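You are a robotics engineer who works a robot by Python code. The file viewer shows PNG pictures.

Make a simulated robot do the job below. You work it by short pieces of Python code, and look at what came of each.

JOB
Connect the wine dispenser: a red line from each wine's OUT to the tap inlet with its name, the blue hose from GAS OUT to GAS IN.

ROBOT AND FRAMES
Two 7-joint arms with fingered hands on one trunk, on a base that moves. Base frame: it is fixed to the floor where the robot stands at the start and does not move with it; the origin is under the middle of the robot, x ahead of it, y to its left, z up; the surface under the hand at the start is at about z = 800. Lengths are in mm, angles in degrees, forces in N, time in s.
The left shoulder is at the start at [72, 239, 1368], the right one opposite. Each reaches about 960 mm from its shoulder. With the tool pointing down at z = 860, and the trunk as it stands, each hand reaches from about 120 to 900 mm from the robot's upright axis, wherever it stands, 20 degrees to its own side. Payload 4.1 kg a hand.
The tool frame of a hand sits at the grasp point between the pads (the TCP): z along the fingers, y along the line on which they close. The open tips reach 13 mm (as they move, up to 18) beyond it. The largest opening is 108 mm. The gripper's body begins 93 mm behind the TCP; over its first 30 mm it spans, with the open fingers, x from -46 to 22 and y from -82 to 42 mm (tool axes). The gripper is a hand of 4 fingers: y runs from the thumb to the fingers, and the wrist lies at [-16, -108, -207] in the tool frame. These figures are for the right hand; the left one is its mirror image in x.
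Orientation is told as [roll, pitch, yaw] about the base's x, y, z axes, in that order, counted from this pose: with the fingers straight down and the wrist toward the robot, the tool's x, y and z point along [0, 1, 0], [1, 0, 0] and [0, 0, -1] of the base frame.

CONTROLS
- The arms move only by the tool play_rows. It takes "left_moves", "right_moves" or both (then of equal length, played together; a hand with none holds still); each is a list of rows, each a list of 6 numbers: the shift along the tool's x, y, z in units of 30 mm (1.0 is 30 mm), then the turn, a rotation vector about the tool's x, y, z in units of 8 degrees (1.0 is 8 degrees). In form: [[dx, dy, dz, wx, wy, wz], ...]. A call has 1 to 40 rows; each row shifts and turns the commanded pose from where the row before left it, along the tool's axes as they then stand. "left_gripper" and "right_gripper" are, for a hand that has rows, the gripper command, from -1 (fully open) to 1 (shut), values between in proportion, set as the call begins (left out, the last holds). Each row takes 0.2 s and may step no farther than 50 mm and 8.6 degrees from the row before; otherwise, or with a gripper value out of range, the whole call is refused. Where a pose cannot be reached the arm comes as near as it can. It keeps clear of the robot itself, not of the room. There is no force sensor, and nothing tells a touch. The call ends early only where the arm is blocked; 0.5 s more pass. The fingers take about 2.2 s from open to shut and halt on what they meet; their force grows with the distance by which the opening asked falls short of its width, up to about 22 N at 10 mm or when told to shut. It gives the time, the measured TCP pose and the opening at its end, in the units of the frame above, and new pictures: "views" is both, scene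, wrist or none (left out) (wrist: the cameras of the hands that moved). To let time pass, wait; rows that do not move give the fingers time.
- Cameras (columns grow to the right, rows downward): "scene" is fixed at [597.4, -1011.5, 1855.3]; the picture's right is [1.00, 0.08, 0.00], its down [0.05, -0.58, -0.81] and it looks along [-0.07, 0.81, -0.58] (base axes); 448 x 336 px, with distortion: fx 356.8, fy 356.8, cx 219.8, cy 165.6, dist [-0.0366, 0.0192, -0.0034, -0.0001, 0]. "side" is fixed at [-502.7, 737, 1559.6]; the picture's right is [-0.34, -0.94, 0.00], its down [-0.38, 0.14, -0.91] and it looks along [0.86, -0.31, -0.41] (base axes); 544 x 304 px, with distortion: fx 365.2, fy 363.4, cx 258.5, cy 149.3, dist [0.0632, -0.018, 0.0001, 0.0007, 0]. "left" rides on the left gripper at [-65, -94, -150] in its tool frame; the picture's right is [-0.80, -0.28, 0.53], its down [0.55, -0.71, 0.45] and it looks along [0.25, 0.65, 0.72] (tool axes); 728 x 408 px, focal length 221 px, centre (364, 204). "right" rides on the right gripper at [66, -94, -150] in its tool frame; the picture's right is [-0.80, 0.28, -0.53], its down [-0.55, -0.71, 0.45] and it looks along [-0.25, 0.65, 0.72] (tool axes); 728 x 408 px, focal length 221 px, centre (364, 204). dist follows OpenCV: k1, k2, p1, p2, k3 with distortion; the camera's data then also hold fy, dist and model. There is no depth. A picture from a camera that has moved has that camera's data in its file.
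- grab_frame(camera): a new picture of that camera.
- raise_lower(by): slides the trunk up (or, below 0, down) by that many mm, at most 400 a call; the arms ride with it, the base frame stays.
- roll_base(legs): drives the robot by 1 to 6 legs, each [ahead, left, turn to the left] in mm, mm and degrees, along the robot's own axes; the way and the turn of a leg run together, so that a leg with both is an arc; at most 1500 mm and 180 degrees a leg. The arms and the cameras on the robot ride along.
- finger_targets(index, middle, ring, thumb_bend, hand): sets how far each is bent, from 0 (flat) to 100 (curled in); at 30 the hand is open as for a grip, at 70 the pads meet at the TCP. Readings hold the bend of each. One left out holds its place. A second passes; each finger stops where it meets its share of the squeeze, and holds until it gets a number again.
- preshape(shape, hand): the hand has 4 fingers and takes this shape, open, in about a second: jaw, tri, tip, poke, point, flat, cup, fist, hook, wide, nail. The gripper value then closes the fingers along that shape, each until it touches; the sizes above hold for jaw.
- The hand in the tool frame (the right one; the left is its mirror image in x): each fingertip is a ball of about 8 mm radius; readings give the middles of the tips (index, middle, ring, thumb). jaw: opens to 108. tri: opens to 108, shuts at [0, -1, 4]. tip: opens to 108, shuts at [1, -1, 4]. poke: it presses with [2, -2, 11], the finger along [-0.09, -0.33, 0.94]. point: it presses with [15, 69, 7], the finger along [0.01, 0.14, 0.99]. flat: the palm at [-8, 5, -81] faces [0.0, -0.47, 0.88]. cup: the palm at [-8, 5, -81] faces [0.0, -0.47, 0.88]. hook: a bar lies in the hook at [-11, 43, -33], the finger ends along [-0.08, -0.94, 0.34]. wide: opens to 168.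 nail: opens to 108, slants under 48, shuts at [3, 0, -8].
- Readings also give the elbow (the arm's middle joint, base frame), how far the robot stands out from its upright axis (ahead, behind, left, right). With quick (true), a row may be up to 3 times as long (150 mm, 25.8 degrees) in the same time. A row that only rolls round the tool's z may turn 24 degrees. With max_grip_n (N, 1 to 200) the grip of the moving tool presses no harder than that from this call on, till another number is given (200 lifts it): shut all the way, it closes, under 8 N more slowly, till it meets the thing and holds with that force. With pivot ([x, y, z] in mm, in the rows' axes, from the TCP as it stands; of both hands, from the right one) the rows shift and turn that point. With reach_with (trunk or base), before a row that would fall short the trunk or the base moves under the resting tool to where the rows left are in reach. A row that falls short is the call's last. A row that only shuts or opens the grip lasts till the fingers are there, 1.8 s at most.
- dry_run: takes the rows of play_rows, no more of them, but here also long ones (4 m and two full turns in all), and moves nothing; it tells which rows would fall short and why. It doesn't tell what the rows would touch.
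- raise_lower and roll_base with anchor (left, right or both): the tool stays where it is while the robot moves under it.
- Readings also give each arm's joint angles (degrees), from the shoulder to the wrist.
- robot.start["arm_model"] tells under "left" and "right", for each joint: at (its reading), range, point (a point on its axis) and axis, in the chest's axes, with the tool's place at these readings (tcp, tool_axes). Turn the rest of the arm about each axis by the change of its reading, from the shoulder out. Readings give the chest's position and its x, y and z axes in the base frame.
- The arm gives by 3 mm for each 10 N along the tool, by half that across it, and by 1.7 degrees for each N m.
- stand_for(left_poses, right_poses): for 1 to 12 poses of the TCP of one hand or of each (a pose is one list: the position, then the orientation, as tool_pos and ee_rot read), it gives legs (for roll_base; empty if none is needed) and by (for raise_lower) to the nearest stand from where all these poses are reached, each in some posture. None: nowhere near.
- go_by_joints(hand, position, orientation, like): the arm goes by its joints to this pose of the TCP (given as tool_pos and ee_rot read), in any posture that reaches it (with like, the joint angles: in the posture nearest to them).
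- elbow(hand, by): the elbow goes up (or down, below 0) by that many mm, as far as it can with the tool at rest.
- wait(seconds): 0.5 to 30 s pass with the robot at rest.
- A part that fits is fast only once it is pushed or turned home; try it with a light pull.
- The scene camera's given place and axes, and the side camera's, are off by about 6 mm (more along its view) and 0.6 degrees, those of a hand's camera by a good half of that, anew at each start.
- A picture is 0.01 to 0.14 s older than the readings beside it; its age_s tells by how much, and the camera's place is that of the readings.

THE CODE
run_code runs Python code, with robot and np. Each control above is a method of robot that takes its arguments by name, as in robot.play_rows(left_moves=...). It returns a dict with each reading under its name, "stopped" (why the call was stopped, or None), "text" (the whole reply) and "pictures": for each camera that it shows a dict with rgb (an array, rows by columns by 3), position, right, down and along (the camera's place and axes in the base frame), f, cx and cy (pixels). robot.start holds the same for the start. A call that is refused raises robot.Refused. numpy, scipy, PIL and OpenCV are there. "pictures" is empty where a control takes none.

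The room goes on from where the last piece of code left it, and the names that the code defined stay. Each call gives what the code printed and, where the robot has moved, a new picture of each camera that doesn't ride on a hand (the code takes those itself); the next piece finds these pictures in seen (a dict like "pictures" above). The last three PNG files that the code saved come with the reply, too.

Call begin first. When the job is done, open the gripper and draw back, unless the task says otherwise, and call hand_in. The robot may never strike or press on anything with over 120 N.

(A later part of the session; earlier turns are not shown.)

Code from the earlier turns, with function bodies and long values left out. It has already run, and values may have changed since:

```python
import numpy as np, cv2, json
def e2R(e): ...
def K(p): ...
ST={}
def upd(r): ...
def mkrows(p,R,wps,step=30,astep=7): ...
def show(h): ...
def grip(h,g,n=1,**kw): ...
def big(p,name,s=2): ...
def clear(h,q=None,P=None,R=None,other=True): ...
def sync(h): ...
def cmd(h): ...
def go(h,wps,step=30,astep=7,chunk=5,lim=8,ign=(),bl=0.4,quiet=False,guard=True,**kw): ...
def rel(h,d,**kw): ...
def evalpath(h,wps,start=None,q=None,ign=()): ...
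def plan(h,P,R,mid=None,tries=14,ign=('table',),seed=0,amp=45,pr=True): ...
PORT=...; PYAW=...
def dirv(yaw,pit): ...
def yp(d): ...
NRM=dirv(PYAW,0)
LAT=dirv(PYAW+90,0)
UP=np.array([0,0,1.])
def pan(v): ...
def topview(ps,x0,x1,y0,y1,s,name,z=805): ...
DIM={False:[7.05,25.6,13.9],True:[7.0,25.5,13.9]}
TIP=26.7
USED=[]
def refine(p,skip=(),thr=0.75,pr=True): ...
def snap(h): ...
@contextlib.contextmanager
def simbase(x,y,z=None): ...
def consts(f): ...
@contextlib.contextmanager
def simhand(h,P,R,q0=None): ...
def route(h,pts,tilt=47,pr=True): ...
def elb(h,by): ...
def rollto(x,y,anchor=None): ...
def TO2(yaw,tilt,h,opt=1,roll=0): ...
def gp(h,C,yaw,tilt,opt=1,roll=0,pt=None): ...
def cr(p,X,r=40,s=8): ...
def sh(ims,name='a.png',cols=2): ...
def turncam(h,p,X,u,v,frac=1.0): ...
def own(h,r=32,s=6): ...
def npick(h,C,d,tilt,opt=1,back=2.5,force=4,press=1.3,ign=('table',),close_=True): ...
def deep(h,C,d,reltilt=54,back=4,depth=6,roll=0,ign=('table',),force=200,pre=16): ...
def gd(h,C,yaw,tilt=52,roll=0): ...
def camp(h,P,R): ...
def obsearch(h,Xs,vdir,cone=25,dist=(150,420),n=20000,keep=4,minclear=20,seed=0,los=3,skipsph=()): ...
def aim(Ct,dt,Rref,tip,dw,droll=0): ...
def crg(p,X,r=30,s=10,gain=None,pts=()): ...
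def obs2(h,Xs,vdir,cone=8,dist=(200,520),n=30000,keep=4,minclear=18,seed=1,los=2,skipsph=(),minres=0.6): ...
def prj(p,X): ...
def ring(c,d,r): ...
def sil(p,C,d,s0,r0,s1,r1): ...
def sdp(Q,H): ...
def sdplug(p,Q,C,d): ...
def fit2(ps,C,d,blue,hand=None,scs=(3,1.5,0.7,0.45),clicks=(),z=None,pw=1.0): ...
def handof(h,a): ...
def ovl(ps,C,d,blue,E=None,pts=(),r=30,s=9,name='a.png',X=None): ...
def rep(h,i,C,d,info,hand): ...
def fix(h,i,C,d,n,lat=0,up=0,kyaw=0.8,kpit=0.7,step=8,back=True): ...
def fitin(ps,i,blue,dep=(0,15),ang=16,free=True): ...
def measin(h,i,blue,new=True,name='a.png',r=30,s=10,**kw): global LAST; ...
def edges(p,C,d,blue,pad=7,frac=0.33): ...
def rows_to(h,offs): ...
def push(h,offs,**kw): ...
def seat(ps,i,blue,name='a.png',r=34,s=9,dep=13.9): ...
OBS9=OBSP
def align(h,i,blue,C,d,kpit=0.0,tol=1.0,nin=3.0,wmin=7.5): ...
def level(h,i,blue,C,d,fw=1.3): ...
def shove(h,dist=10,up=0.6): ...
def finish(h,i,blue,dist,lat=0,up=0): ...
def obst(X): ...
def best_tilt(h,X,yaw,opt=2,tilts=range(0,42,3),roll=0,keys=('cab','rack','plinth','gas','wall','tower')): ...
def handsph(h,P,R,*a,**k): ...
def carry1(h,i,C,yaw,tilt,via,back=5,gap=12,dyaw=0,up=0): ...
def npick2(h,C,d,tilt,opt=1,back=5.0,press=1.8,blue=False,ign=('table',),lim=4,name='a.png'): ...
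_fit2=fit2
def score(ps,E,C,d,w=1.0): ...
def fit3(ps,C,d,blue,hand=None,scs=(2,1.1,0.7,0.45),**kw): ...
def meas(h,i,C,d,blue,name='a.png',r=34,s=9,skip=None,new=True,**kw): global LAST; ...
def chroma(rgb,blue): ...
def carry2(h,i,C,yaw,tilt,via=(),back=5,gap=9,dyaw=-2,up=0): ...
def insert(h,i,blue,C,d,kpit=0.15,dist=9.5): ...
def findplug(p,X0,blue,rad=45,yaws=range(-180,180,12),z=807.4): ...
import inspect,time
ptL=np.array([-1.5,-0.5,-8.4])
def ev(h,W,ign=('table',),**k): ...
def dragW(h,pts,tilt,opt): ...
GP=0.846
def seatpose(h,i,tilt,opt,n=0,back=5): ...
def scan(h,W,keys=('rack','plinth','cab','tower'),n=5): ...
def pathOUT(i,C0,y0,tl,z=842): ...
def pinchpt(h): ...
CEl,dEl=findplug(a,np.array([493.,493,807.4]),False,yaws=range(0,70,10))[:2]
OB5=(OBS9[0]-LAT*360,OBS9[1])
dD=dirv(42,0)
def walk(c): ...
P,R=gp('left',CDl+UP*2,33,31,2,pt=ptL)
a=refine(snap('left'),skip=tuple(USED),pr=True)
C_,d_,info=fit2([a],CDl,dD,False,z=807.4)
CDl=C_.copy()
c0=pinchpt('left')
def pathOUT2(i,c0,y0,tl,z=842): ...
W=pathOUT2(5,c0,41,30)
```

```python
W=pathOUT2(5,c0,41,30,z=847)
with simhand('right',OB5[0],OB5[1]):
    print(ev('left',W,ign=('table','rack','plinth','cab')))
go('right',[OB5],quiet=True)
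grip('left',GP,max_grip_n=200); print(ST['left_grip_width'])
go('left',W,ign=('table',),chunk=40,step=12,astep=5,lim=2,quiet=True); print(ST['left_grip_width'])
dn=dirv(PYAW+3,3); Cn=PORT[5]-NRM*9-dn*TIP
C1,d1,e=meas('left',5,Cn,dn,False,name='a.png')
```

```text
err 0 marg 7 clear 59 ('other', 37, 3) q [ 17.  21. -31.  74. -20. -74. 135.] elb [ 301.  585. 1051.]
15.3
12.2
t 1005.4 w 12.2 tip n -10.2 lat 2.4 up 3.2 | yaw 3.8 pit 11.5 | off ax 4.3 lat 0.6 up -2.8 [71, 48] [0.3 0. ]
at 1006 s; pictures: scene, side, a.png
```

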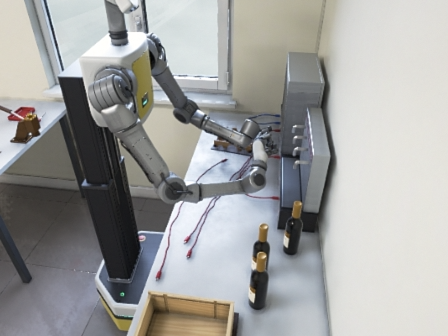

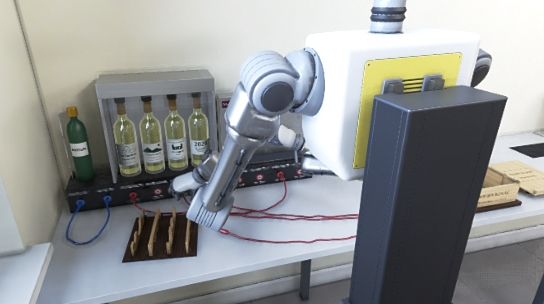

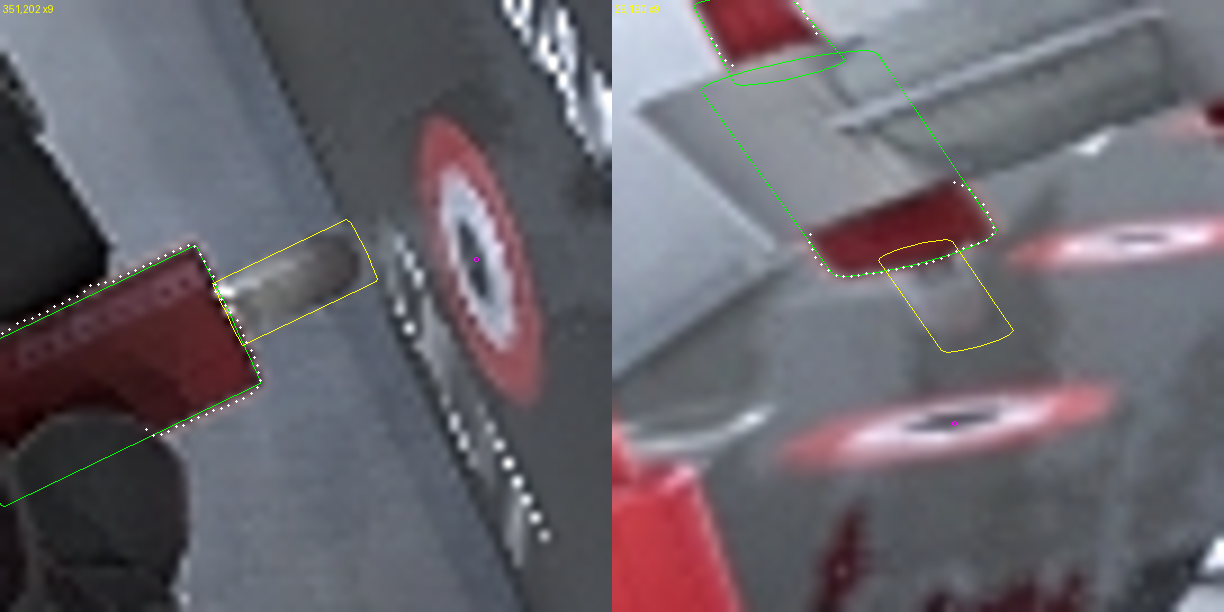

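```python
fix('left',5,C1,d1,-2.8,kyaw=0.8,kpit=0.1)
dn=dirv(PYAW+0.7,10); Cn=PORT[5]-NRM*2.8-dn*TIP
C1,d1,e=meas('left',5,Cn,dn,False,name='a.png')
```

```text
t 1011.0 w 10.1 tip n -2.4 lat 2.9 up -5.5 | yaw 5.1 pit 7.3 | off ax 3.9 lat -0.3 up -6.7 [69, 47] [ 0.1 -0. ]
at 1012 s; pictures: scene, side, a.png
```

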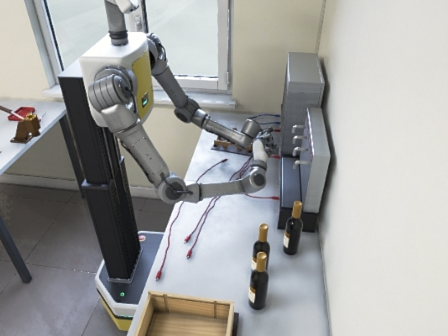

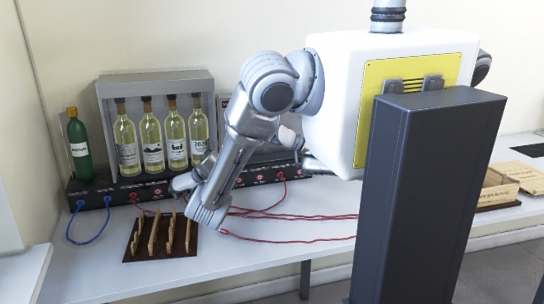

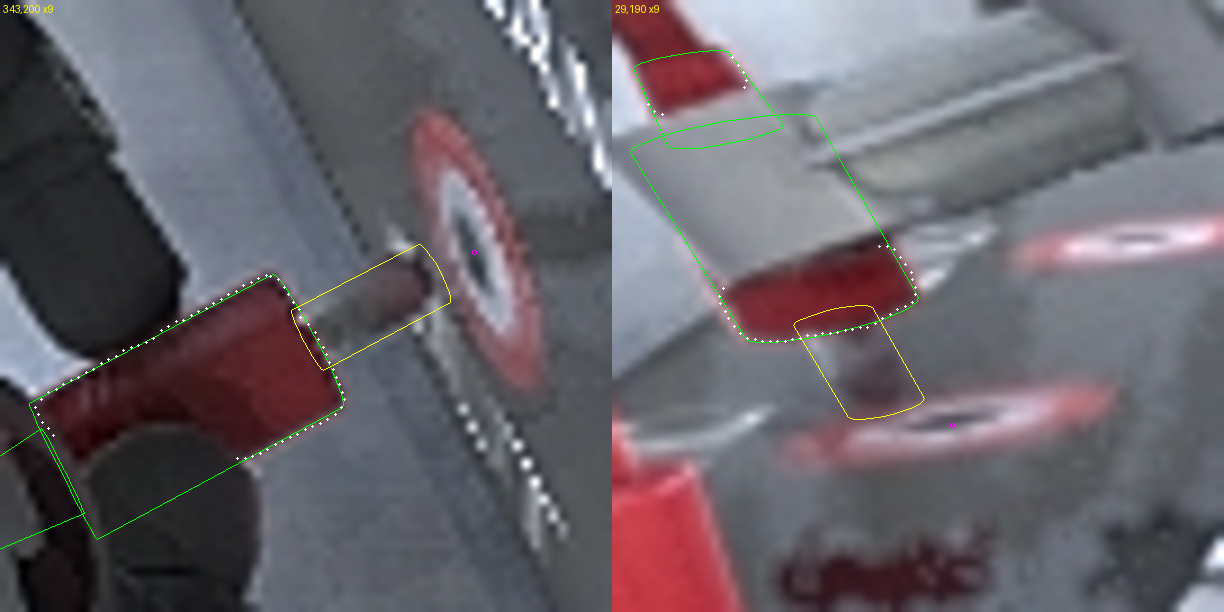

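```python
fix('left',5,C1,d1,-2.6,kyaw=0.5,kpit=0.0)
dn=dirv(PYAW+2.5,7); Cn=PORT[5]-NRM*2.6-dn*TIP
C1,d1,e=meas('left',5,Cn,dn,False,name='a.png')
```

```text
t 1016.6 w 9.7 tip n -2.7 lat -0.3 up -2.9 | yaw 4.3 pit 4.8 | off ax 3.9 lat -0.4 up -7.8 [67, 57] [ 0.2 -0. ]
at 1018 s; pictures: scene, side, a.png
```

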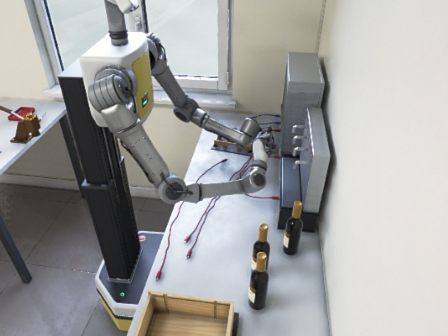

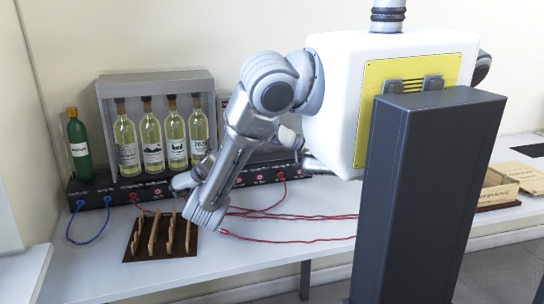

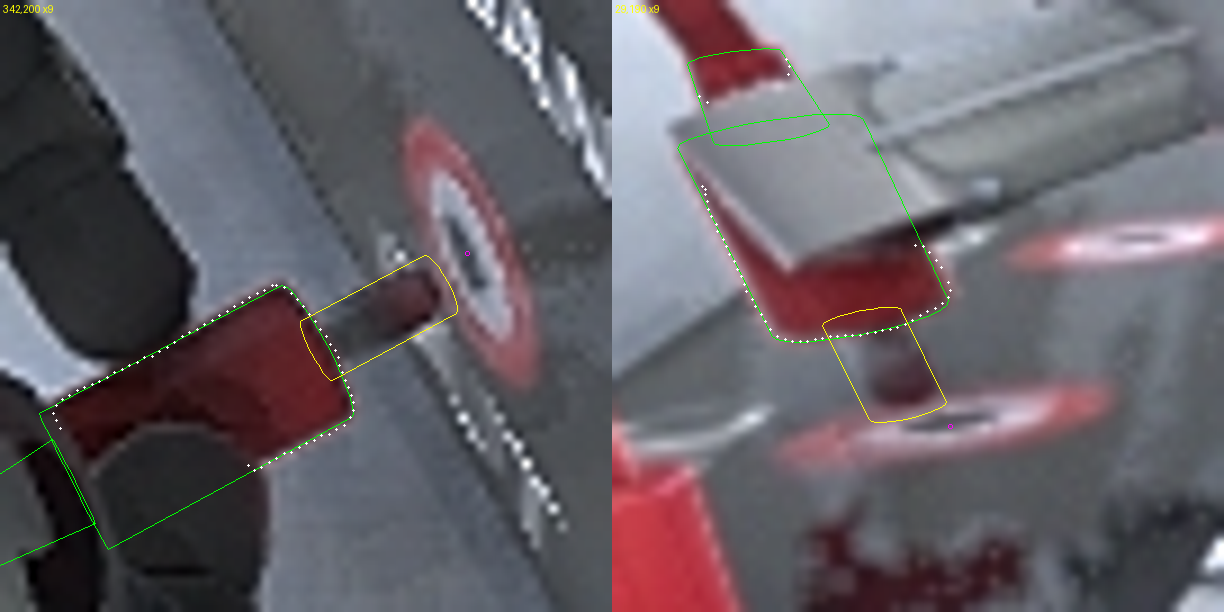

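```python
fix('left',5,C1,d1,-2.0,up=1.2,kyaw=0.0,kpit=0.0)
push('left',[(2,0,0),(4.5,0,0),(7,0,0)])
dn=dirv(PYAW+3,4); Cn=PORT[5]+NRM*3.5-dn*TIP
a_=refine(snap('left'),skip=tuple(USED)+(5,),pr=False); b_=refine(snap('right'),skip=tuple(USED)+(5,),pr=False)
hd=handof('left',a_)
C1,d1,info=fit2([a_,b_],Cn,dn,False,hand=None,scs=(2.5,1.2,0.7,0.45)); e=rep('left',5,C1,d1,info,hd)
ovl([a_,b_],C1,d1,False,E=info['E'],r=34,s=9,X=PORT[5]-NRM*10)
```

```text
lag [-0.8  0.3 -0.6] w 7.6
t 1021.3 w 7.6 tip n 5.1 lat -5.7 up 3.5 | yaw 0.4 pit 4.2 | off ax 4.3 lat -3.6 up -4.4 [26, 19] [-0.1  0.3]
at 1021 s; pictures: scene, side, a.png
```

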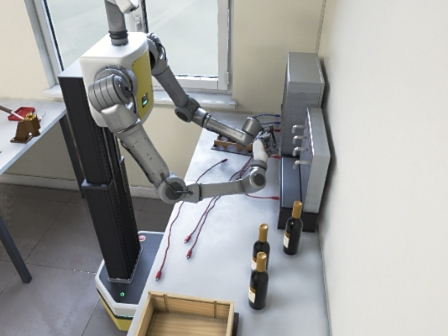

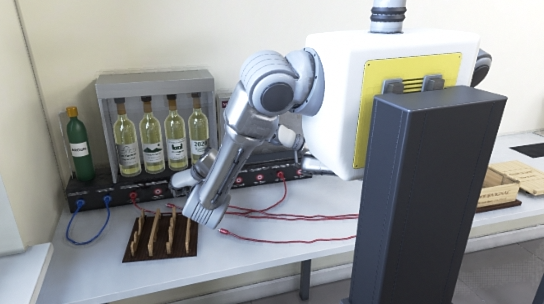

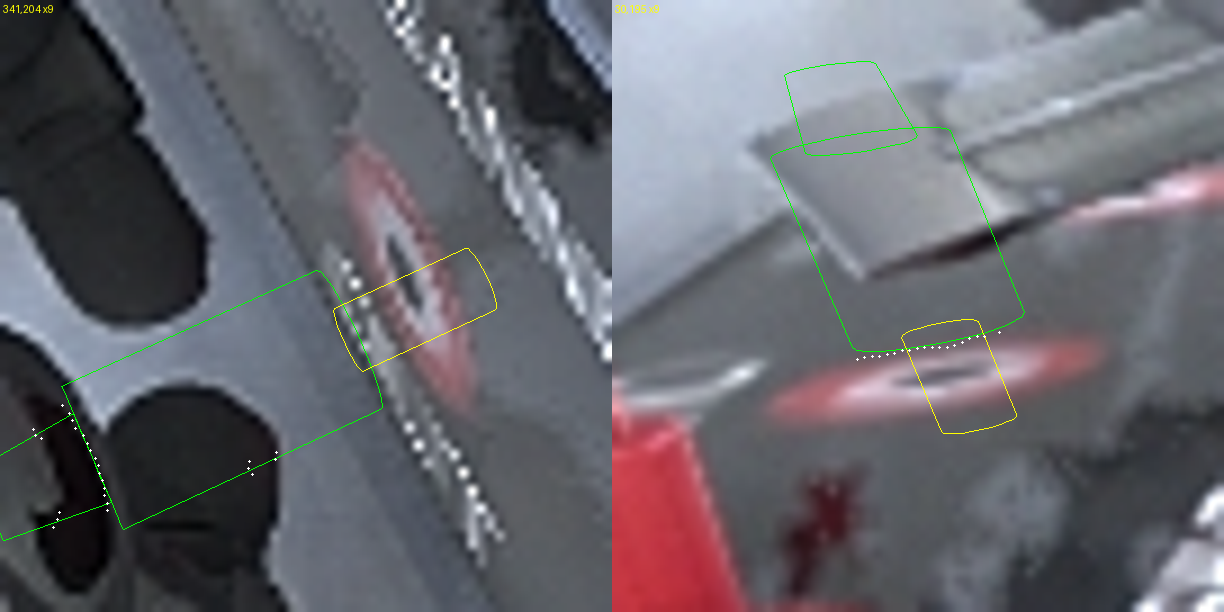

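```python
rel('left',-NRM*25+UP*10,ign=('table','plinth'),quiet=True)
grip('left',0.48,max_grip_n=200)
rel('left',-NRM*25+UP*30-LAT*30,quiet=True)
a=refine(snap('left'),skip=tuple(USED),pr=True); b=refine(snap('right'),skip=tuple(USED),pr=True)
topview([a],500,850,400,750,2.5,'b.png',z=805); big(b,'c.png',2)
```

```text
refine left ports [5, 6] marks 11 e [-0.  -0.5 -0.3  0.1 -0.  -0. ] med res 0.06 px
refine: no landmarks
at 1023 s; pictures: scene, side, b.png, c.png
```

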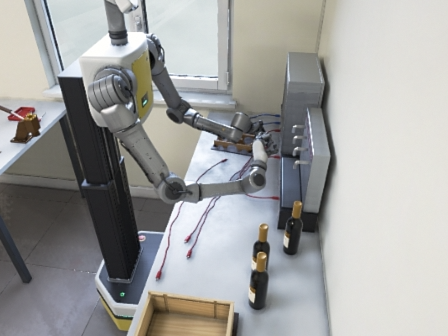

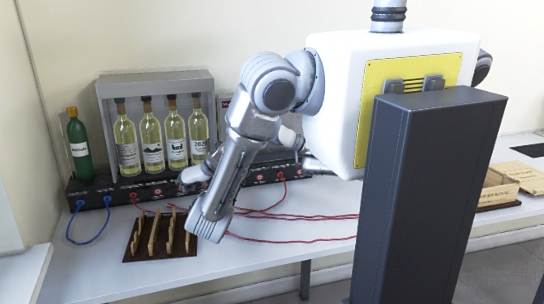

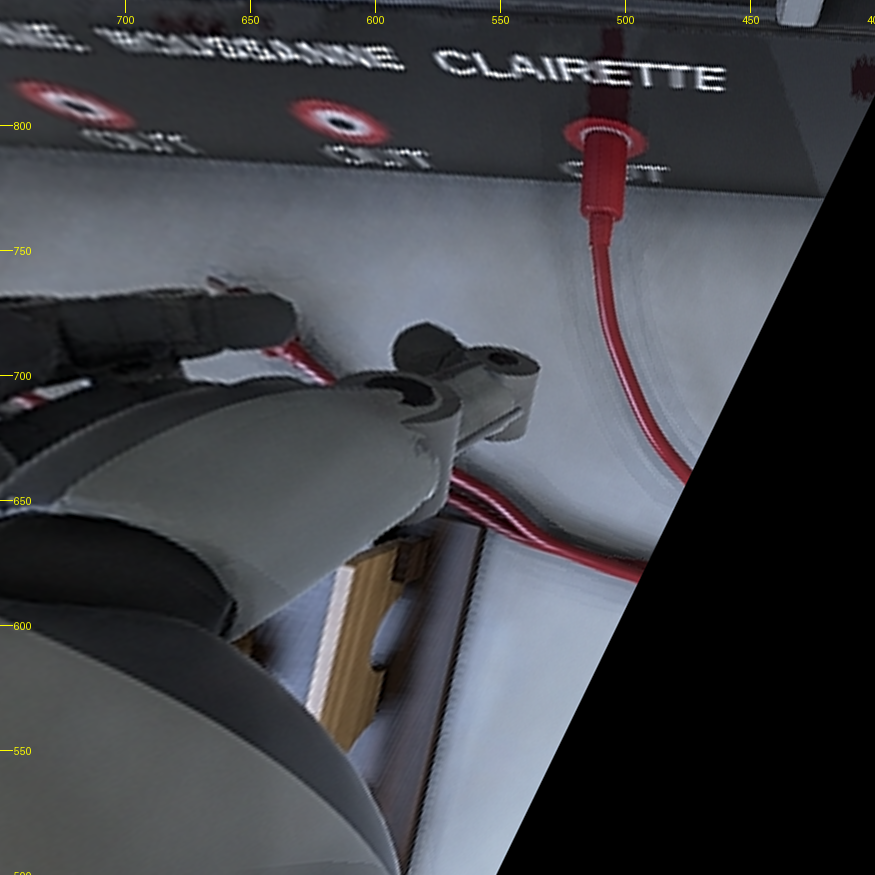

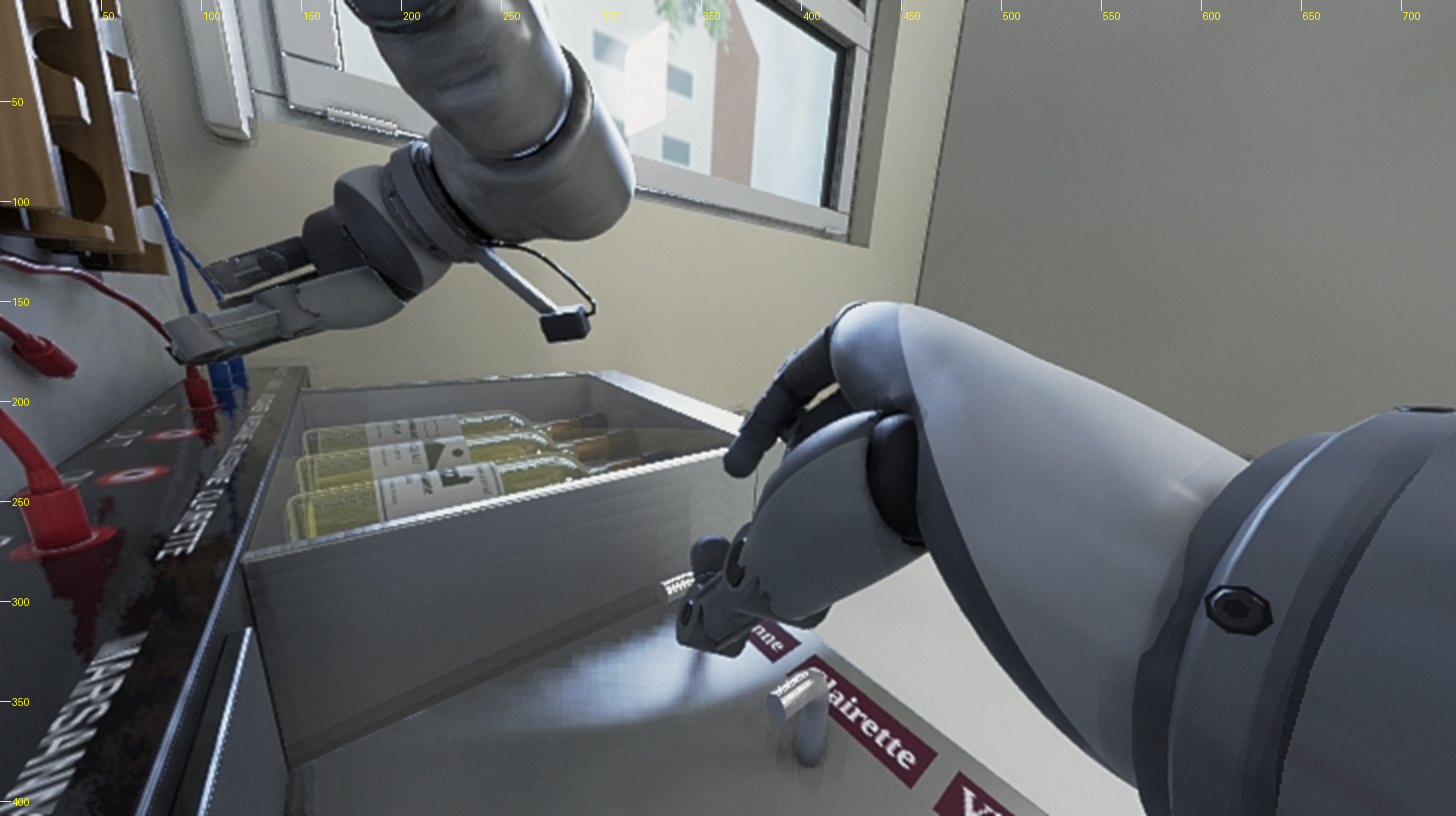

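```python
rel('left',-LAT*50+UP*10,quiet=True)
a=refine(snap('left'),skip=tuple(USED),pr=True)
topview([a],500,850,400,750,2.5,'b.png',z=805)
CDl,dD=findplug(a,np.array([725.,650,807.4]),False,yaws=range(20,90,10))[:2]
for y in (20,30,40):
  for tl in (28,34,40):
    for ro in (0,-12,12):
      P,R=gp('left',CDl+UP*2-dD*5,y,tl,2,roll=ro,pt=ptL)
      print(y,tl,ro,{k:(round(v[0]),v[1]) for k,v in clear('left',P=P,R=R,other=False).items() if k in('rack','plinth','cab')})
```

```text
refine left ports [5, 6] marks 7 e [-0.6  0.7 -0.4  0.1  0.  -0. ] med res 0.07 px
plug [715.6 627.9 807.4] [30.2 -0. ] [14]
20 28 0 {'plinth': (57, 15), 'cab': (26, 0), 'rack': (-7, 6)}
20 28 -12 {'plinth': (57, 15), 'cab': (41, 0), 'rack': (-14, 6)}
20 28 12 {'plinth': (40, 0), 'cab': (13, 0), 'rack': (-6, 12)}
20 34 0 {'plinth': (57, 15), 'cab': (42, 0), 'rack': (-9, 6)}
20 34 -12 {'plinth': (57, 15), 'cab': (56, 0), 'rack': (-17, 6)}
20 34 12 {'plinth': (48, 0), 'cab': (29, 0), 'rack': (-7, 12)}
20 40 0 {'plinth': (57, 15), 'cab': (57, 0), 'rack': (-8, 5)}
20 40 -12 {'plinth': (57, 15), 'cab': (72, 0), 'rack': (-15, 5)}
20 40 12 {'plinth': (57, 0), 'cab': (45, 0), 'rack': (-13, 5)}
30 28 0 {'plinth': (54, 9), 'cab': (10, 0), 'rack': (-9, 12)}
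30 28 -12 {'plinth': (54, 15), 'cab': (30, 0), 'rack': (-11, 12)}
30 28 12 {'plinth': (32, 0), 'cab': (-8, 0), 'rack': (-5, 12)}
30 34 0 {'plinth': (54, 15), 'cab': (24, 0), 'rack': (-10, 12)}
30 34 -12 {'plinth': (54, 15), 'cab': (44, 0), 'rack': (-11, 12)}
30 34 12 {'plinth': (35, 0), 'cab': (6, 0), 'rack': (-7, 12)}
30 40 0 {'plinth': (54, 15), 'cab': (38, 0), 'rack': (-11, 5)}
30 40 -12 {'plinth': (54, 15), 'cab': (57, 0), 'rack': (-12, 12)}
30 40 12 {'plinth': (39, 0), 'cab': (21, 0), 'rack': (-10, 5)}
40 28 0 {'plinth': (46, 9), 'cab': (-6, 0), 'rack': (-7, 12)}
40 28 -12 {'plinth': (51, 9), 'cab': (19, 0), 'rack': (-10, 12)}
40 28 12 {'plinth': (27, 3), 'cab': (-28, 0), 'rack': (-3, 12)}
40 34 0 {'plinth': (48, 9), 'cab': (7, 0), 'rack': (-8, 12)}
40 34 -12 {'plinth': (51, 15), 'cab': (32, 0), 'rack': (-10, 12)}
40 34 12 {'plinth': (29, 0), 'cab': (-15, 0), 'rack': (-4, 12)}
40 40 0 {'plinth': (50, 9), 'cab': (19, 0), 'rack': (-13, 6)}
40 40 -12 {'plinth': (51, 15), 'cab': (43, 0), 'rack': (-13, 5)}
40 40 12 {'plinth': (28, 0), 'cab': (-2, 0), 'rack': (-10, 6)}
at 1024 s; pictures: scene, side, b.png, a.png
```

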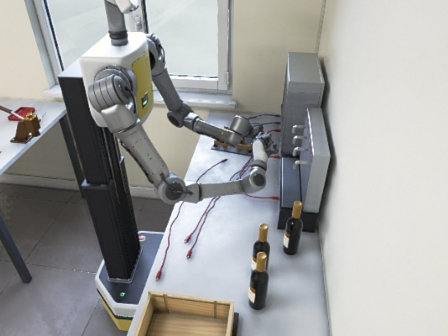

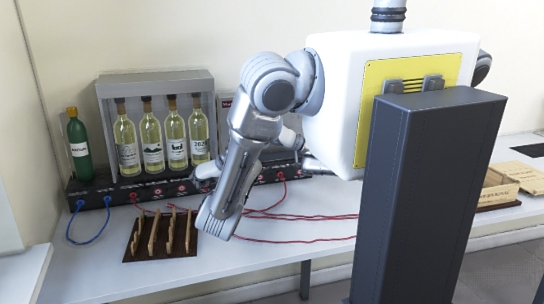

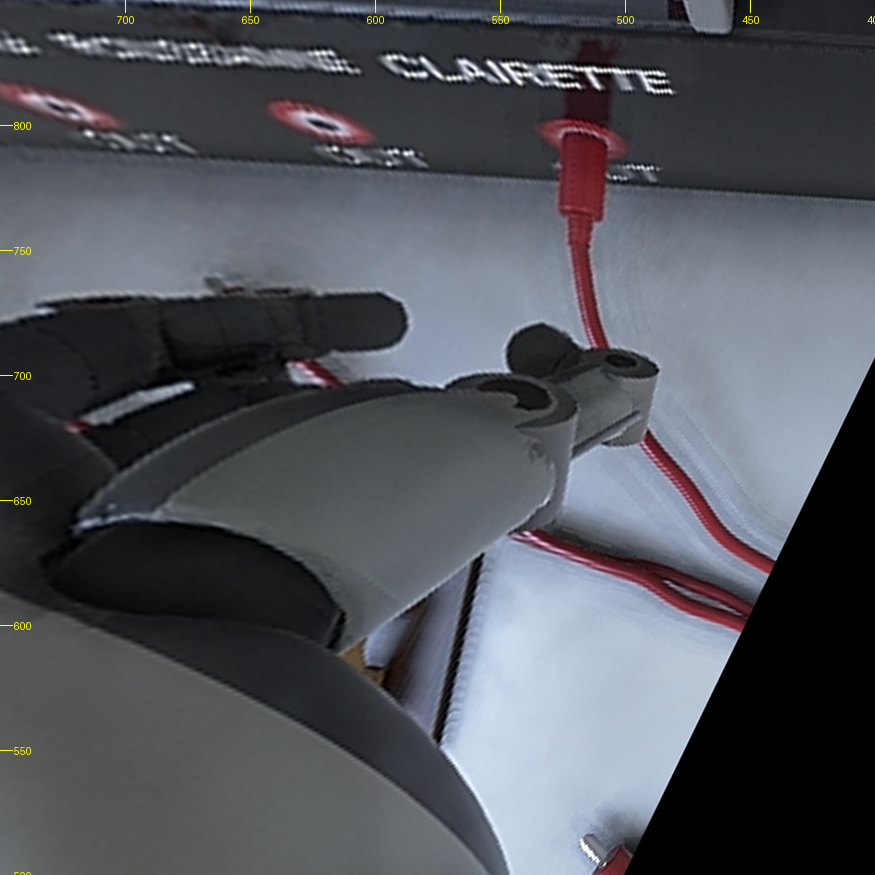

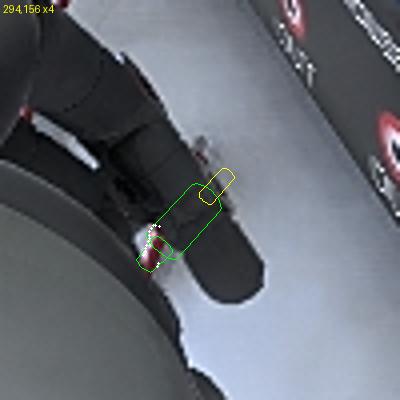

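```python
aa,bb=LAST[0],LAST[1]
t=time.time(); p=snap('left'); print('snap',time.time()-t)
t=time.time(); p=refine(p,skip=tuple(USED),pr=False); print('refine',time.time()-t)
dn=dirv(PYAW+2.5,7); Cn=PORT[5]-NRM*2.6-dn*TIP
t=time.time(); o=fit3([aa,bb],Cn,dn,False); print('fit3',time.time()-t,pan(o[0]+o[1]*TIP-PORT[5]),yp(o[1]))
t=time.time(); o=_fit2([aa,bb],Cn,dn,False); print('_fit2',time.time()-t,pan(o[0]+o[1]*TIP-PORT[5]),yp(o[1]))
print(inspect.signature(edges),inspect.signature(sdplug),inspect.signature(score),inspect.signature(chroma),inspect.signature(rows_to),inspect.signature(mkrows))
t=time.time(); E=edges(aa,Cn,dn,False); print('edges',time.time()-t,np.shape(E))
t=time.time(); s=sdplug(aa,Cn,dn,E) if False else None
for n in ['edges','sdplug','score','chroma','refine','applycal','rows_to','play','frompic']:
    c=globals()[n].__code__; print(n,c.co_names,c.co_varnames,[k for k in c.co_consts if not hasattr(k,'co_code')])
print(DIM,TIP,aa.keys())
```

```text
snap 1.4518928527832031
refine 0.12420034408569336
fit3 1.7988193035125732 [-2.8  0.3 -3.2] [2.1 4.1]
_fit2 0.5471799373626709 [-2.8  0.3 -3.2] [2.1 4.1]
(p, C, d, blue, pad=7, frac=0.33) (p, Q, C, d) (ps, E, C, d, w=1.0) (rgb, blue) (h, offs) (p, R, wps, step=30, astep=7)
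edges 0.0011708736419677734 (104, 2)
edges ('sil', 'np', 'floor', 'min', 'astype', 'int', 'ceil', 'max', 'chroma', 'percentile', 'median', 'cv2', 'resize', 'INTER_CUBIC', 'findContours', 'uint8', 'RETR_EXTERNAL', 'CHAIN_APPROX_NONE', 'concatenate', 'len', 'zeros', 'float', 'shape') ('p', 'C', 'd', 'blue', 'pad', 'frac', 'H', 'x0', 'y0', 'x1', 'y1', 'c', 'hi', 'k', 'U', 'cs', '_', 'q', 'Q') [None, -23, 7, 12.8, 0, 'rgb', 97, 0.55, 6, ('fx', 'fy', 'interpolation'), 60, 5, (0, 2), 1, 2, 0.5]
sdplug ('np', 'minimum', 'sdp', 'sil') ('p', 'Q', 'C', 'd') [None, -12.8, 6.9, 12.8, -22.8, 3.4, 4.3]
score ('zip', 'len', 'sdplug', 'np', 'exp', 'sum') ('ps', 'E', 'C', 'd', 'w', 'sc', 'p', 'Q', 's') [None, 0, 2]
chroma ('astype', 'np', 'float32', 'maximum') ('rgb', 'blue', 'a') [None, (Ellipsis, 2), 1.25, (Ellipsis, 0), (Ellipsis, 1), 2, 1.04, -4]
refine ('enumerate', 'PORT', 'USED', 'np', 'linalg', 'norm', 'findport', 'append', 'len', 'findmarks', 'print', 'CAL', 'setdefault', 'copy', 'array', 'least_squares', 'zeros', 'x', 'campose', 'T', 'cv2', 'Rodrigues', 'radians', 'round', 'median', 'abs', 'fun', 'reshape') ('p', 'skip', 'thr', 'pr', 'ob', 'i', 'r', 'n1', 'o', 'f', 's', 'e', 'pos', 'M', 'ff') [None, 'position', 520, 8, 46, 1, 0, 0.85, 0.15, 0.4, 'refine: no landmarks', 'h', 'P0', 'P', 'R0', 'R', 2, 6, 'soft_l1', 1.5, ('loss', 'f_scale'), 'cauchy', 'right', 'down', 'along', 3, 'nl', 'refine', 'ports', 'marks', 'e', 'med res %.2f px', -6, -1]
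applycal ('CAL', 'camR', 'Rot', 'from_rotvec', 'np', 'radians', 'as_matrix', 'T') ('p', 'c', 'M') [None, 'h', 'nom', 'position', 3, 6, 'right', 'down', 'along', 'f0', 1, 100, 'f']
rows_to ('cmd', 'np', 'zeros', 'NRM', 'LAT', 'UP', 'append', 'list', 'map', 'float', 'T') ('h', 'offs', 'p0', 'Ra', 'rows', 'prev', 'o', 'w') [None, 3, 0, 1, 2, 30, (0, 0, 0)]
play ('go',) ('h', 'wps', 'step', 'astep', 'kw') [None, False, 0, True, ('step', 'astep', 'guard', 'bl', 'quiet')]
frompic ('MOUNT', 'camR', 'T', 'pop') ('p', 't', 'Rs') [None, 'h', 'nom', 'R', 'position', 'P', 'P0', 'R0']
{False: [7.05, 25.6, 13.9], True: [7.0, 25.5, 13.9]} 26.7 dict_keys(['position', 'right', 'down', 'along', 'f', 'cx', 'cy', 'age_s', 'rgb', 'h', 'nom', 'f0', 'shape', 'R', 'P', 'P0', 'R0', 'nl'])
at 1024 s; pictures: none, as the robot has not moved
```

```python
rel('left',LAT*110+UP*25-NRM*5,quiet=True)
a=refine(snap('left'),skip=tuple(USED),pr=True)
topview([a],550,850,500,800,2.8,'b.png',z=805)
CDl,dD=findplug(a,np.array([725.,650,807.4]),False,yaws=range(20,90,10))[:2]
for y in (45,55,65):
  for tl in (10,25,46):
    for ro in (0,-15,15):
      P,R=gp('left',CDl+UP*2-dD*5,y,tl,1,roll=ro,pt=ptL)
      print(y,tl,ro,{k:(round(v[0]),v[1]) for k,v in clear('left',P=P,R=R,other=False).items() if k in('rack','plinth','cab')})
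```

```text
refine left ports [5, 6] marks 8 e [-0.8  0.3 -0.5 -0.   0.  -0. ] med res 0.06 px
plug [721.3 644.7 807.4] [50.6 -0.2] [35]
45 10 0 {'plinth': (14, 12), 'cab': (29, 6), 'rack': (7, 8)}
45 10 -15 {'plinth': (23, 12), 'cab': (43, 12), 'rack': (-15, 8)}
45 10 15 {'plinth': (7, 12), 'cab': (16, 6), 'rack': (23, 9)}
45 25 0 {'plinth': (22, 12), 'cab': (43, 6), 'rack': (7, 8)}
45 25 -15 {'plinth': (32, 12), 'cab': (47, 12), 'rack': (-10, 8)}
45 25 15 {'plinth': (14, 12), 'cab': (29, 6), 'rack': (21, 8)}
45 46 0 {'plinth': (33, 12), 'cab': (52, 12), 'rack': (-12, 8)}
45 46 -15 {'plinth': (43, 14), 'cab': (56, 12), 'rack': (-22, 8)}
45 46 15 {'plinth': (25, 12), 'cab': (50, 6), 'rack': (0, 8)}
55 10 0 {'plinth': (14, 12), 'cab': (29, 6), 'rack': (8, 8)}
55 10 -15 {'plinth': (24, 12), 'cab': (44, 12), 'rack': (-13, 8)}
55 10 15 {'plinth': (6, 12), 'cab': (13, 5), 'rack': (23, 9)}
55 25 0 {'plinth': (20, 12), 'cab': (40, 6), 'rack': (5, 8)}
55 25 -15 {'plinth': (31, 12), 'cab': (46, 12), 'rack': (-6, 8)}
55 25 15 {'plinth': (11, 12), 'cab': (24, 6), 'rack': (19, 9)}
55 46 0 {'plinth': (29, 12), 'cab': (49, 12), 'rack': (-12, 8)}
55 46 -15 {'plinth': (40, 12), 'cab': (53, 12), 'rack': (-25, 8)}
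55 46 15 {'plinth': (20, 12), 'cab': (42, 6), 'rack': (4, 8)}
65 10 0 {'plinth': (15, 12), 'cab': (31, 6), 'rack': (11, 8)}
65 10 -15 {'plinth': (26, 12), 'cab': (45, 12), 'rack': (-4, 8)}
65 10 15 {'plinth': (6, 12), 'cab': (11, 5), 'rack': (23, 9)}
65 25 0 {'plinth': (19, 12), 'cab': (38, 6), 'rack': (5, 8)}
65 25 -15 {'plinth': (31, 12), 'cab': (46, 12), 'rack': (-11, 8)}
65 25 15 {'plinth': (9, 12), 'cab': (21, 6), 'rack': (17, 9)}
65 46 0 {'plinth': (25, 12), 'cab': (46, 12), 'rack': (-7, 8)}
65 46 -15 {'plinth': (34, 10), 'cab': (51, 12), 'rack': (-18, 8)}
65 46 15 {'plinth': (15, 12), 'cab': (35, 6), 'rack': (10, 8)}
at 1026 s; pictures: scene, side, b.png, a.png
```

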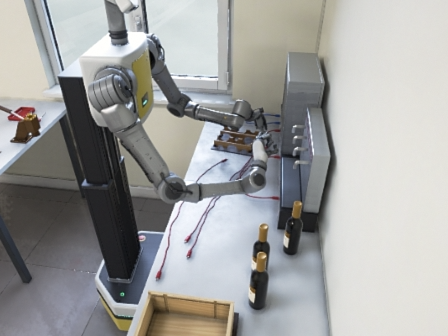

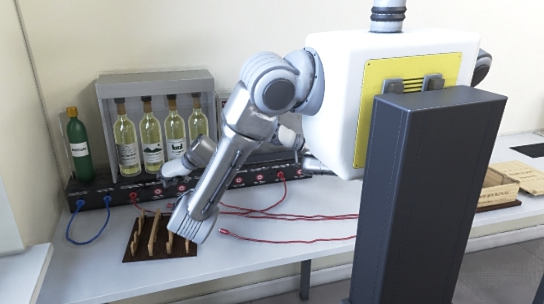

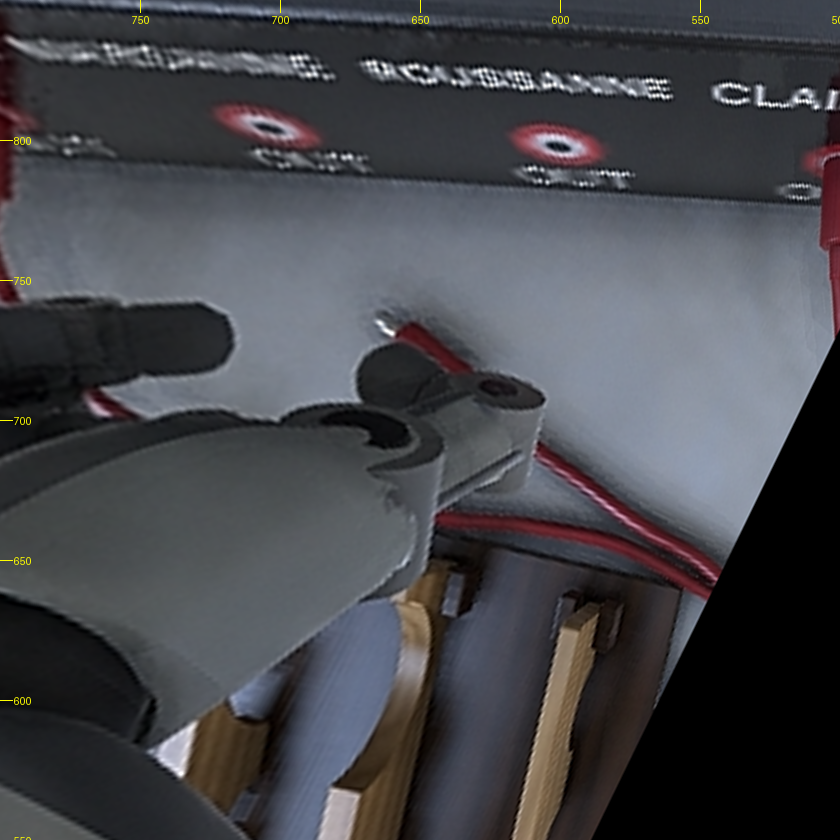

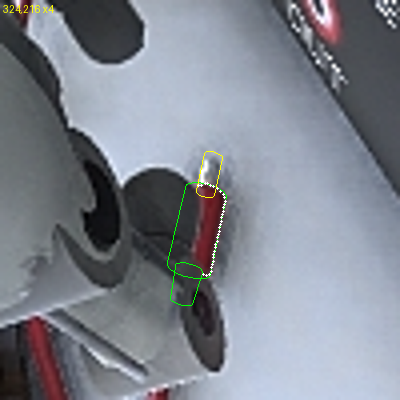

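```python
for y in (25,35,45):
  print('yaw',y)
  for X in (730,715,700,685,660):
    row=[]
    for Y in (580,560,540,520,500):
        bt=best_tilt('left',np.array([X,Y,809.5]),y,2,tilts=(28,31,34,38))
        row.append('%4.0f/%d'%bt)
    print(X,' '.join(row))
```

```text
yaw 25
730    5/34   14/38   23/38   30/38   29/38
715    1/28    8/28   14/31   20/31   35/31
700   -3/28   -6/28    5/28   13/28   30/28
685   -6/28   -9/34    2/28   12/28   26/28
660  -11/28  -13/38   -4/38   10/38   23/28
yaw 35
730    3/38    2/38    4/38   18/38   26/38
715    4/34    8/34   12/38   24/38   41/38
700  -10/28   -2/34    6/28   20/31   34/34
685  -16/28   -9/28    1/38   16/28   28/28
660  -13/38  -16/38    2/38    9/38   27/38
yaw 45
730  -15/38  -16/38  -14/38    6/38   19/38
715   -0/38   -1/38   -1/38   11/38   29/38
700   -8/28    0/31   10/38   22/38   36/38
685  -11/28   -7/28    6/34   18/34   33/38
660  -16/28   -8/38   -1/38    9/31   28/38
at 1026 s; pictures: none, as the robot has not moved
```

```python
rel('left',UP*50-NRM*70-LAT*60,quiet=True)
go('right',[(OB5[0]+np.array([-90,-110,30]),OB5[1])],quiet=True); show('right')
best=[]
for sd in range(6):
    W=plan('right',np.array([470.,-60,980]),e2R([-20,-8,-10]),tries=10,seed=sd,pr=False)
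    e=evalpath('right',W,ign=('table',)); print(sd,ev('right',W)); best.append((W,e))
```

```text
right [ 633.9  195.1 1084.7] [-89.7 -44.7 136.2] w 28.7 elb [ 234.7 -122.8 1028.9] q [  7.1  20.2 -27.9  87.7 -33.2  55.   11.5] t 1028.5
0 err 0 marg 10 clear 144 ('bot1', 37, 0) q [-23. -12. -16. 134. -40. -71.   0.] elb [  47.   85. 1031.]
1 err 0 marg 10 clear 143 ('bot1', 37, 0) q [-22.  -8. -18. 134. -40. -73.   4.] elb [  45.   61. 1026.]
2 err 0 marg 10 clear 139 ('bot1', 37, 0) q [-22.  -4. -20. 134. -39. -75.   8.] elb [  44.   35. 1022.]
3 err 0 marg 9 clear 143 ('bot1', 37, 0) q [-19.   8. -27. 135. -38. -82.  21.] elb [  52.  -45. 1019.]
4 err 0 marg 10 clear 145 ('bot1', 37, 0) q [-23. -10. -17. 134. -40. -72.   2.] elb [  46.   73. 1028.]
5 err 0 marg 10 clear 145 ('bot1', 37, 0) q [-22.  -9. -18. 134. -40. -73.   3.] elb [  46.   66. 1027.]
at 1028 s; pictures: scene, side
```

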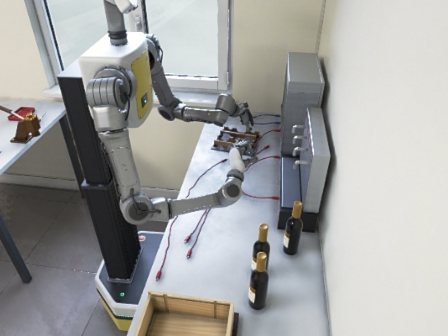

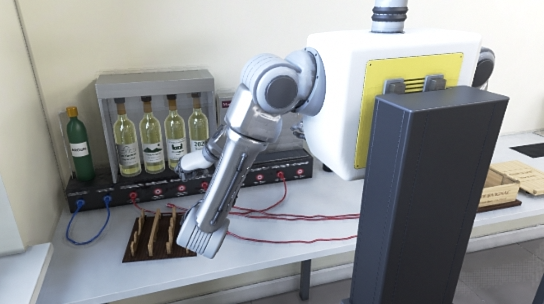

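```python
rollto(5,230)
elb('right',90)
for sd in range(3):
    W=plan('right',np.array([400.,-60,960]),e2R([-20,-8,-10]),tries=12,seed=sd,pr=False)
    print(sd,ev('right',W))
```

```text
base None [5.0, 233.2, -0.4] [10.3, 232.5, 1388.0]
elbow None [228.6, -234.1, 1117.0] [ 21.  42. -61.  99.  17.  46. -27.] dp [-0.5 -0.3  0.1] {}
0 err 0 marg 6 clear 172 ('crate', 30, 1) q [-21.  -3. -20. 131. -39. -73.  11.] elb [ -34.   26. 1020.]
1 err 0 marg 4 clear 174 ('crate', 29, 1) q [-17.  13. -29. 131. -37. -82.  28.] elb [ -19.  -78. 1020.]
2 err 0 marg 6 clear 173 ('crate', 30, 1) q [-21.  -2. -21. 131. -39. -74.  13.] elb [ -33.   15. 1019.]
at 1032 s; pictures: scene, side
```

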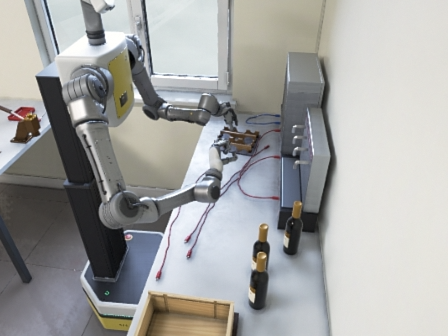

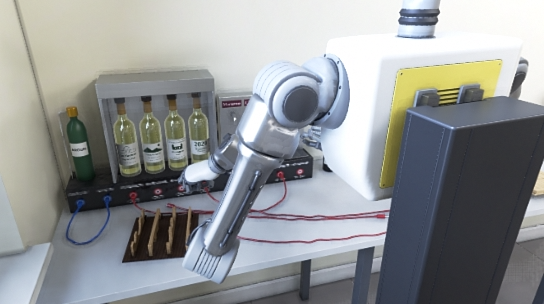

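```python
W=plan('right',np.array([400.,-60,960]),e2R([-20,-8,-10]),tries=12,seed=1,pr=False)
go('right',W,quiet=True); show('right')
b=refine(snap('right'),skip=tuple(USED))
topview([b],230,830,-400,400,1.2,'b.png',z=805)
```

```text
right [399.6 -59.7 961.2] [-19.8  -8.3 -10.1] w 28.7 elb [ -23.5  -81.2 1025.2] q [-18.4  13.7 -28.8 131.7 -36.8 -81.1  28.4] t 1038.1
refine right ports [0] marks 0 e [-0.2  0.  -0.4 -0.   0.1  0. ] med res 0.01 px
at 1038 s; pictures: scene, side, b.png
```

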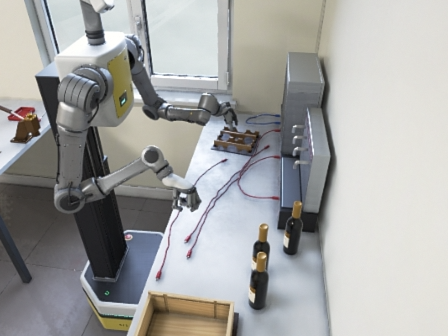

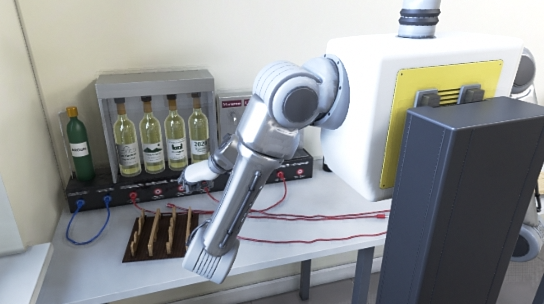

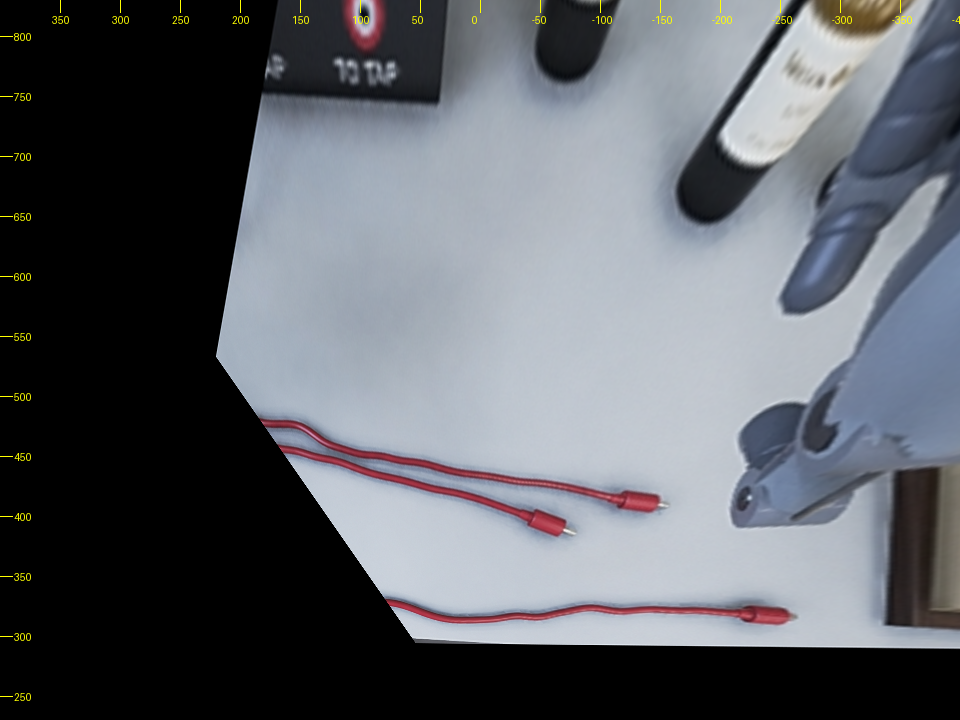

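```python
CDr,dDr=findplug(b,np.array([395.,-55,807.4]),False,rad=25,yaws=range(-140,-80,10))[:2]
elb('right',70)
npick2('right',CDr,dDr,20,opt=1,back=3,press=3); show('right')
a=refine(snap('left'),skip=tuple(USED),pr=True)
topview([a],450,850,350,750,2.2,'b.png',z=805)
```

```text
plug [393.2 -54.4 807.4] [-110.2   -0.2] [74]
elbow None [76.4, -248.5, 1087.7] [ -3.  43. -53. 134. -28. -97.  62.] dp [ 0.1 -1.4 -0.1] {}
off [-1.4  0.1 -0. ] lag z 1.1 mid z 808.8 ax 3.9 lat -1.8 yaw 0.1 map ax 1.8 lat -2.2 [71]
right [395.4 -56.9 802.4] [-20.   -0.3 -19.9] w 29.7 elb [  72.  -197.1 1053.8] q [ -3.7  33.2 -52.7 107.8 -24.5 -86.8  72.3] t 1044.0
refine left ports [5, 6] marks 13 e [-0.6  0.2 -0.7  0.   0.2 -0.1] med res 0.19 px
at 1044 s; pictures: scene, side, a.png, b.png
```

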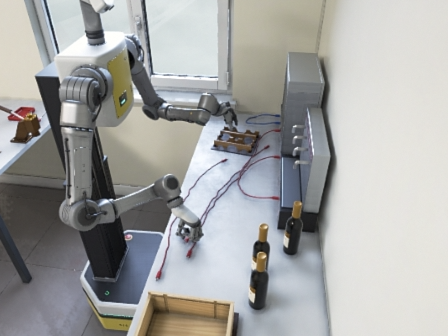

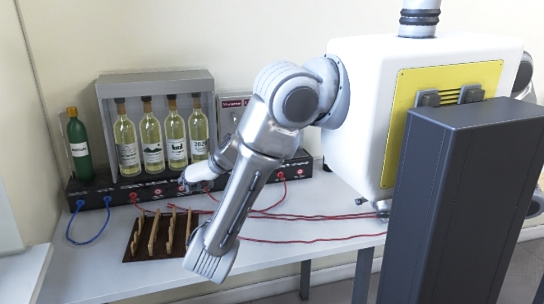

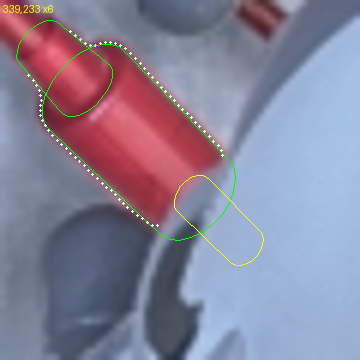

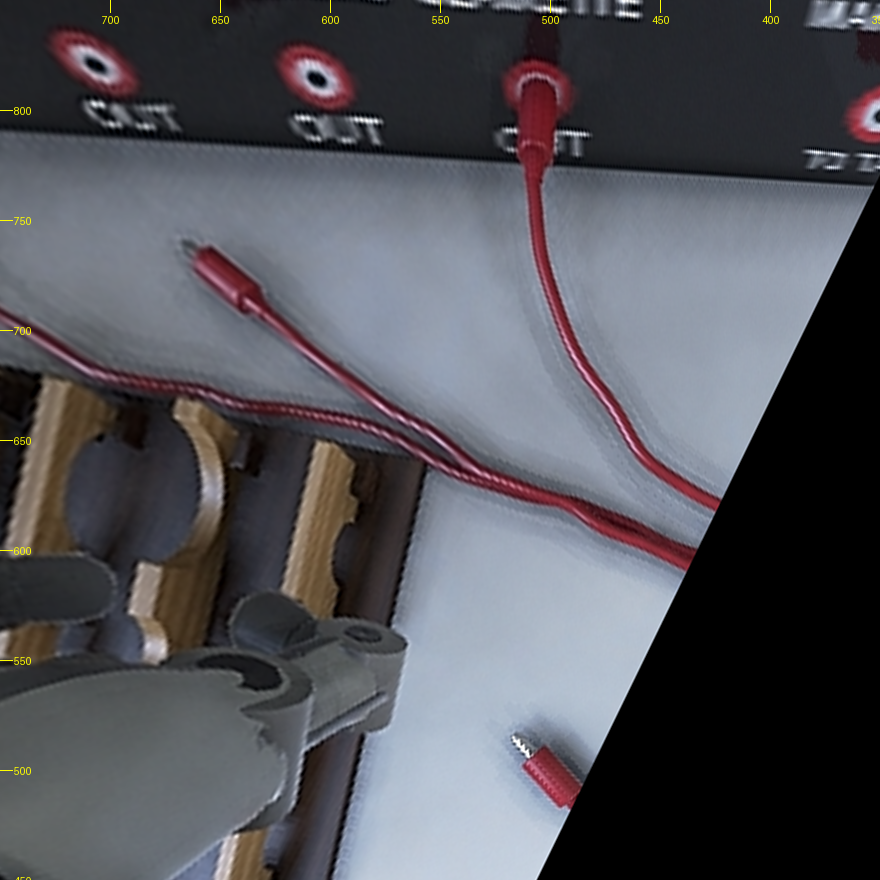

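```python
grip('right',GP,max_grip_n=200); print(ST['right_grip_width'])
P,R=cmd('right')
W=[(P+UP*9,R),(P+UP*9+np.array([-32,-103,0]),R),(P+UP*3.5+np.array([-33,-106,0]),R)]
go('right',W,ign=('table',),chunk=40,step=12,lim=2,quiet=True); print(ST['right_grip_width'])
a=refine(snap('left'),skip=tuple(USED),pr=True)
topview([a],450,850,350,750,2.2,'b.png',z=805)
```

```text
15.9
13.2
refine left ports [3, 5, 6] marks 12 e [ 0.2  1.1 -0.  -0.2  0.  -0.2] med res 0.21 px
at 1048 s; pictures: scene, side, b.png
```

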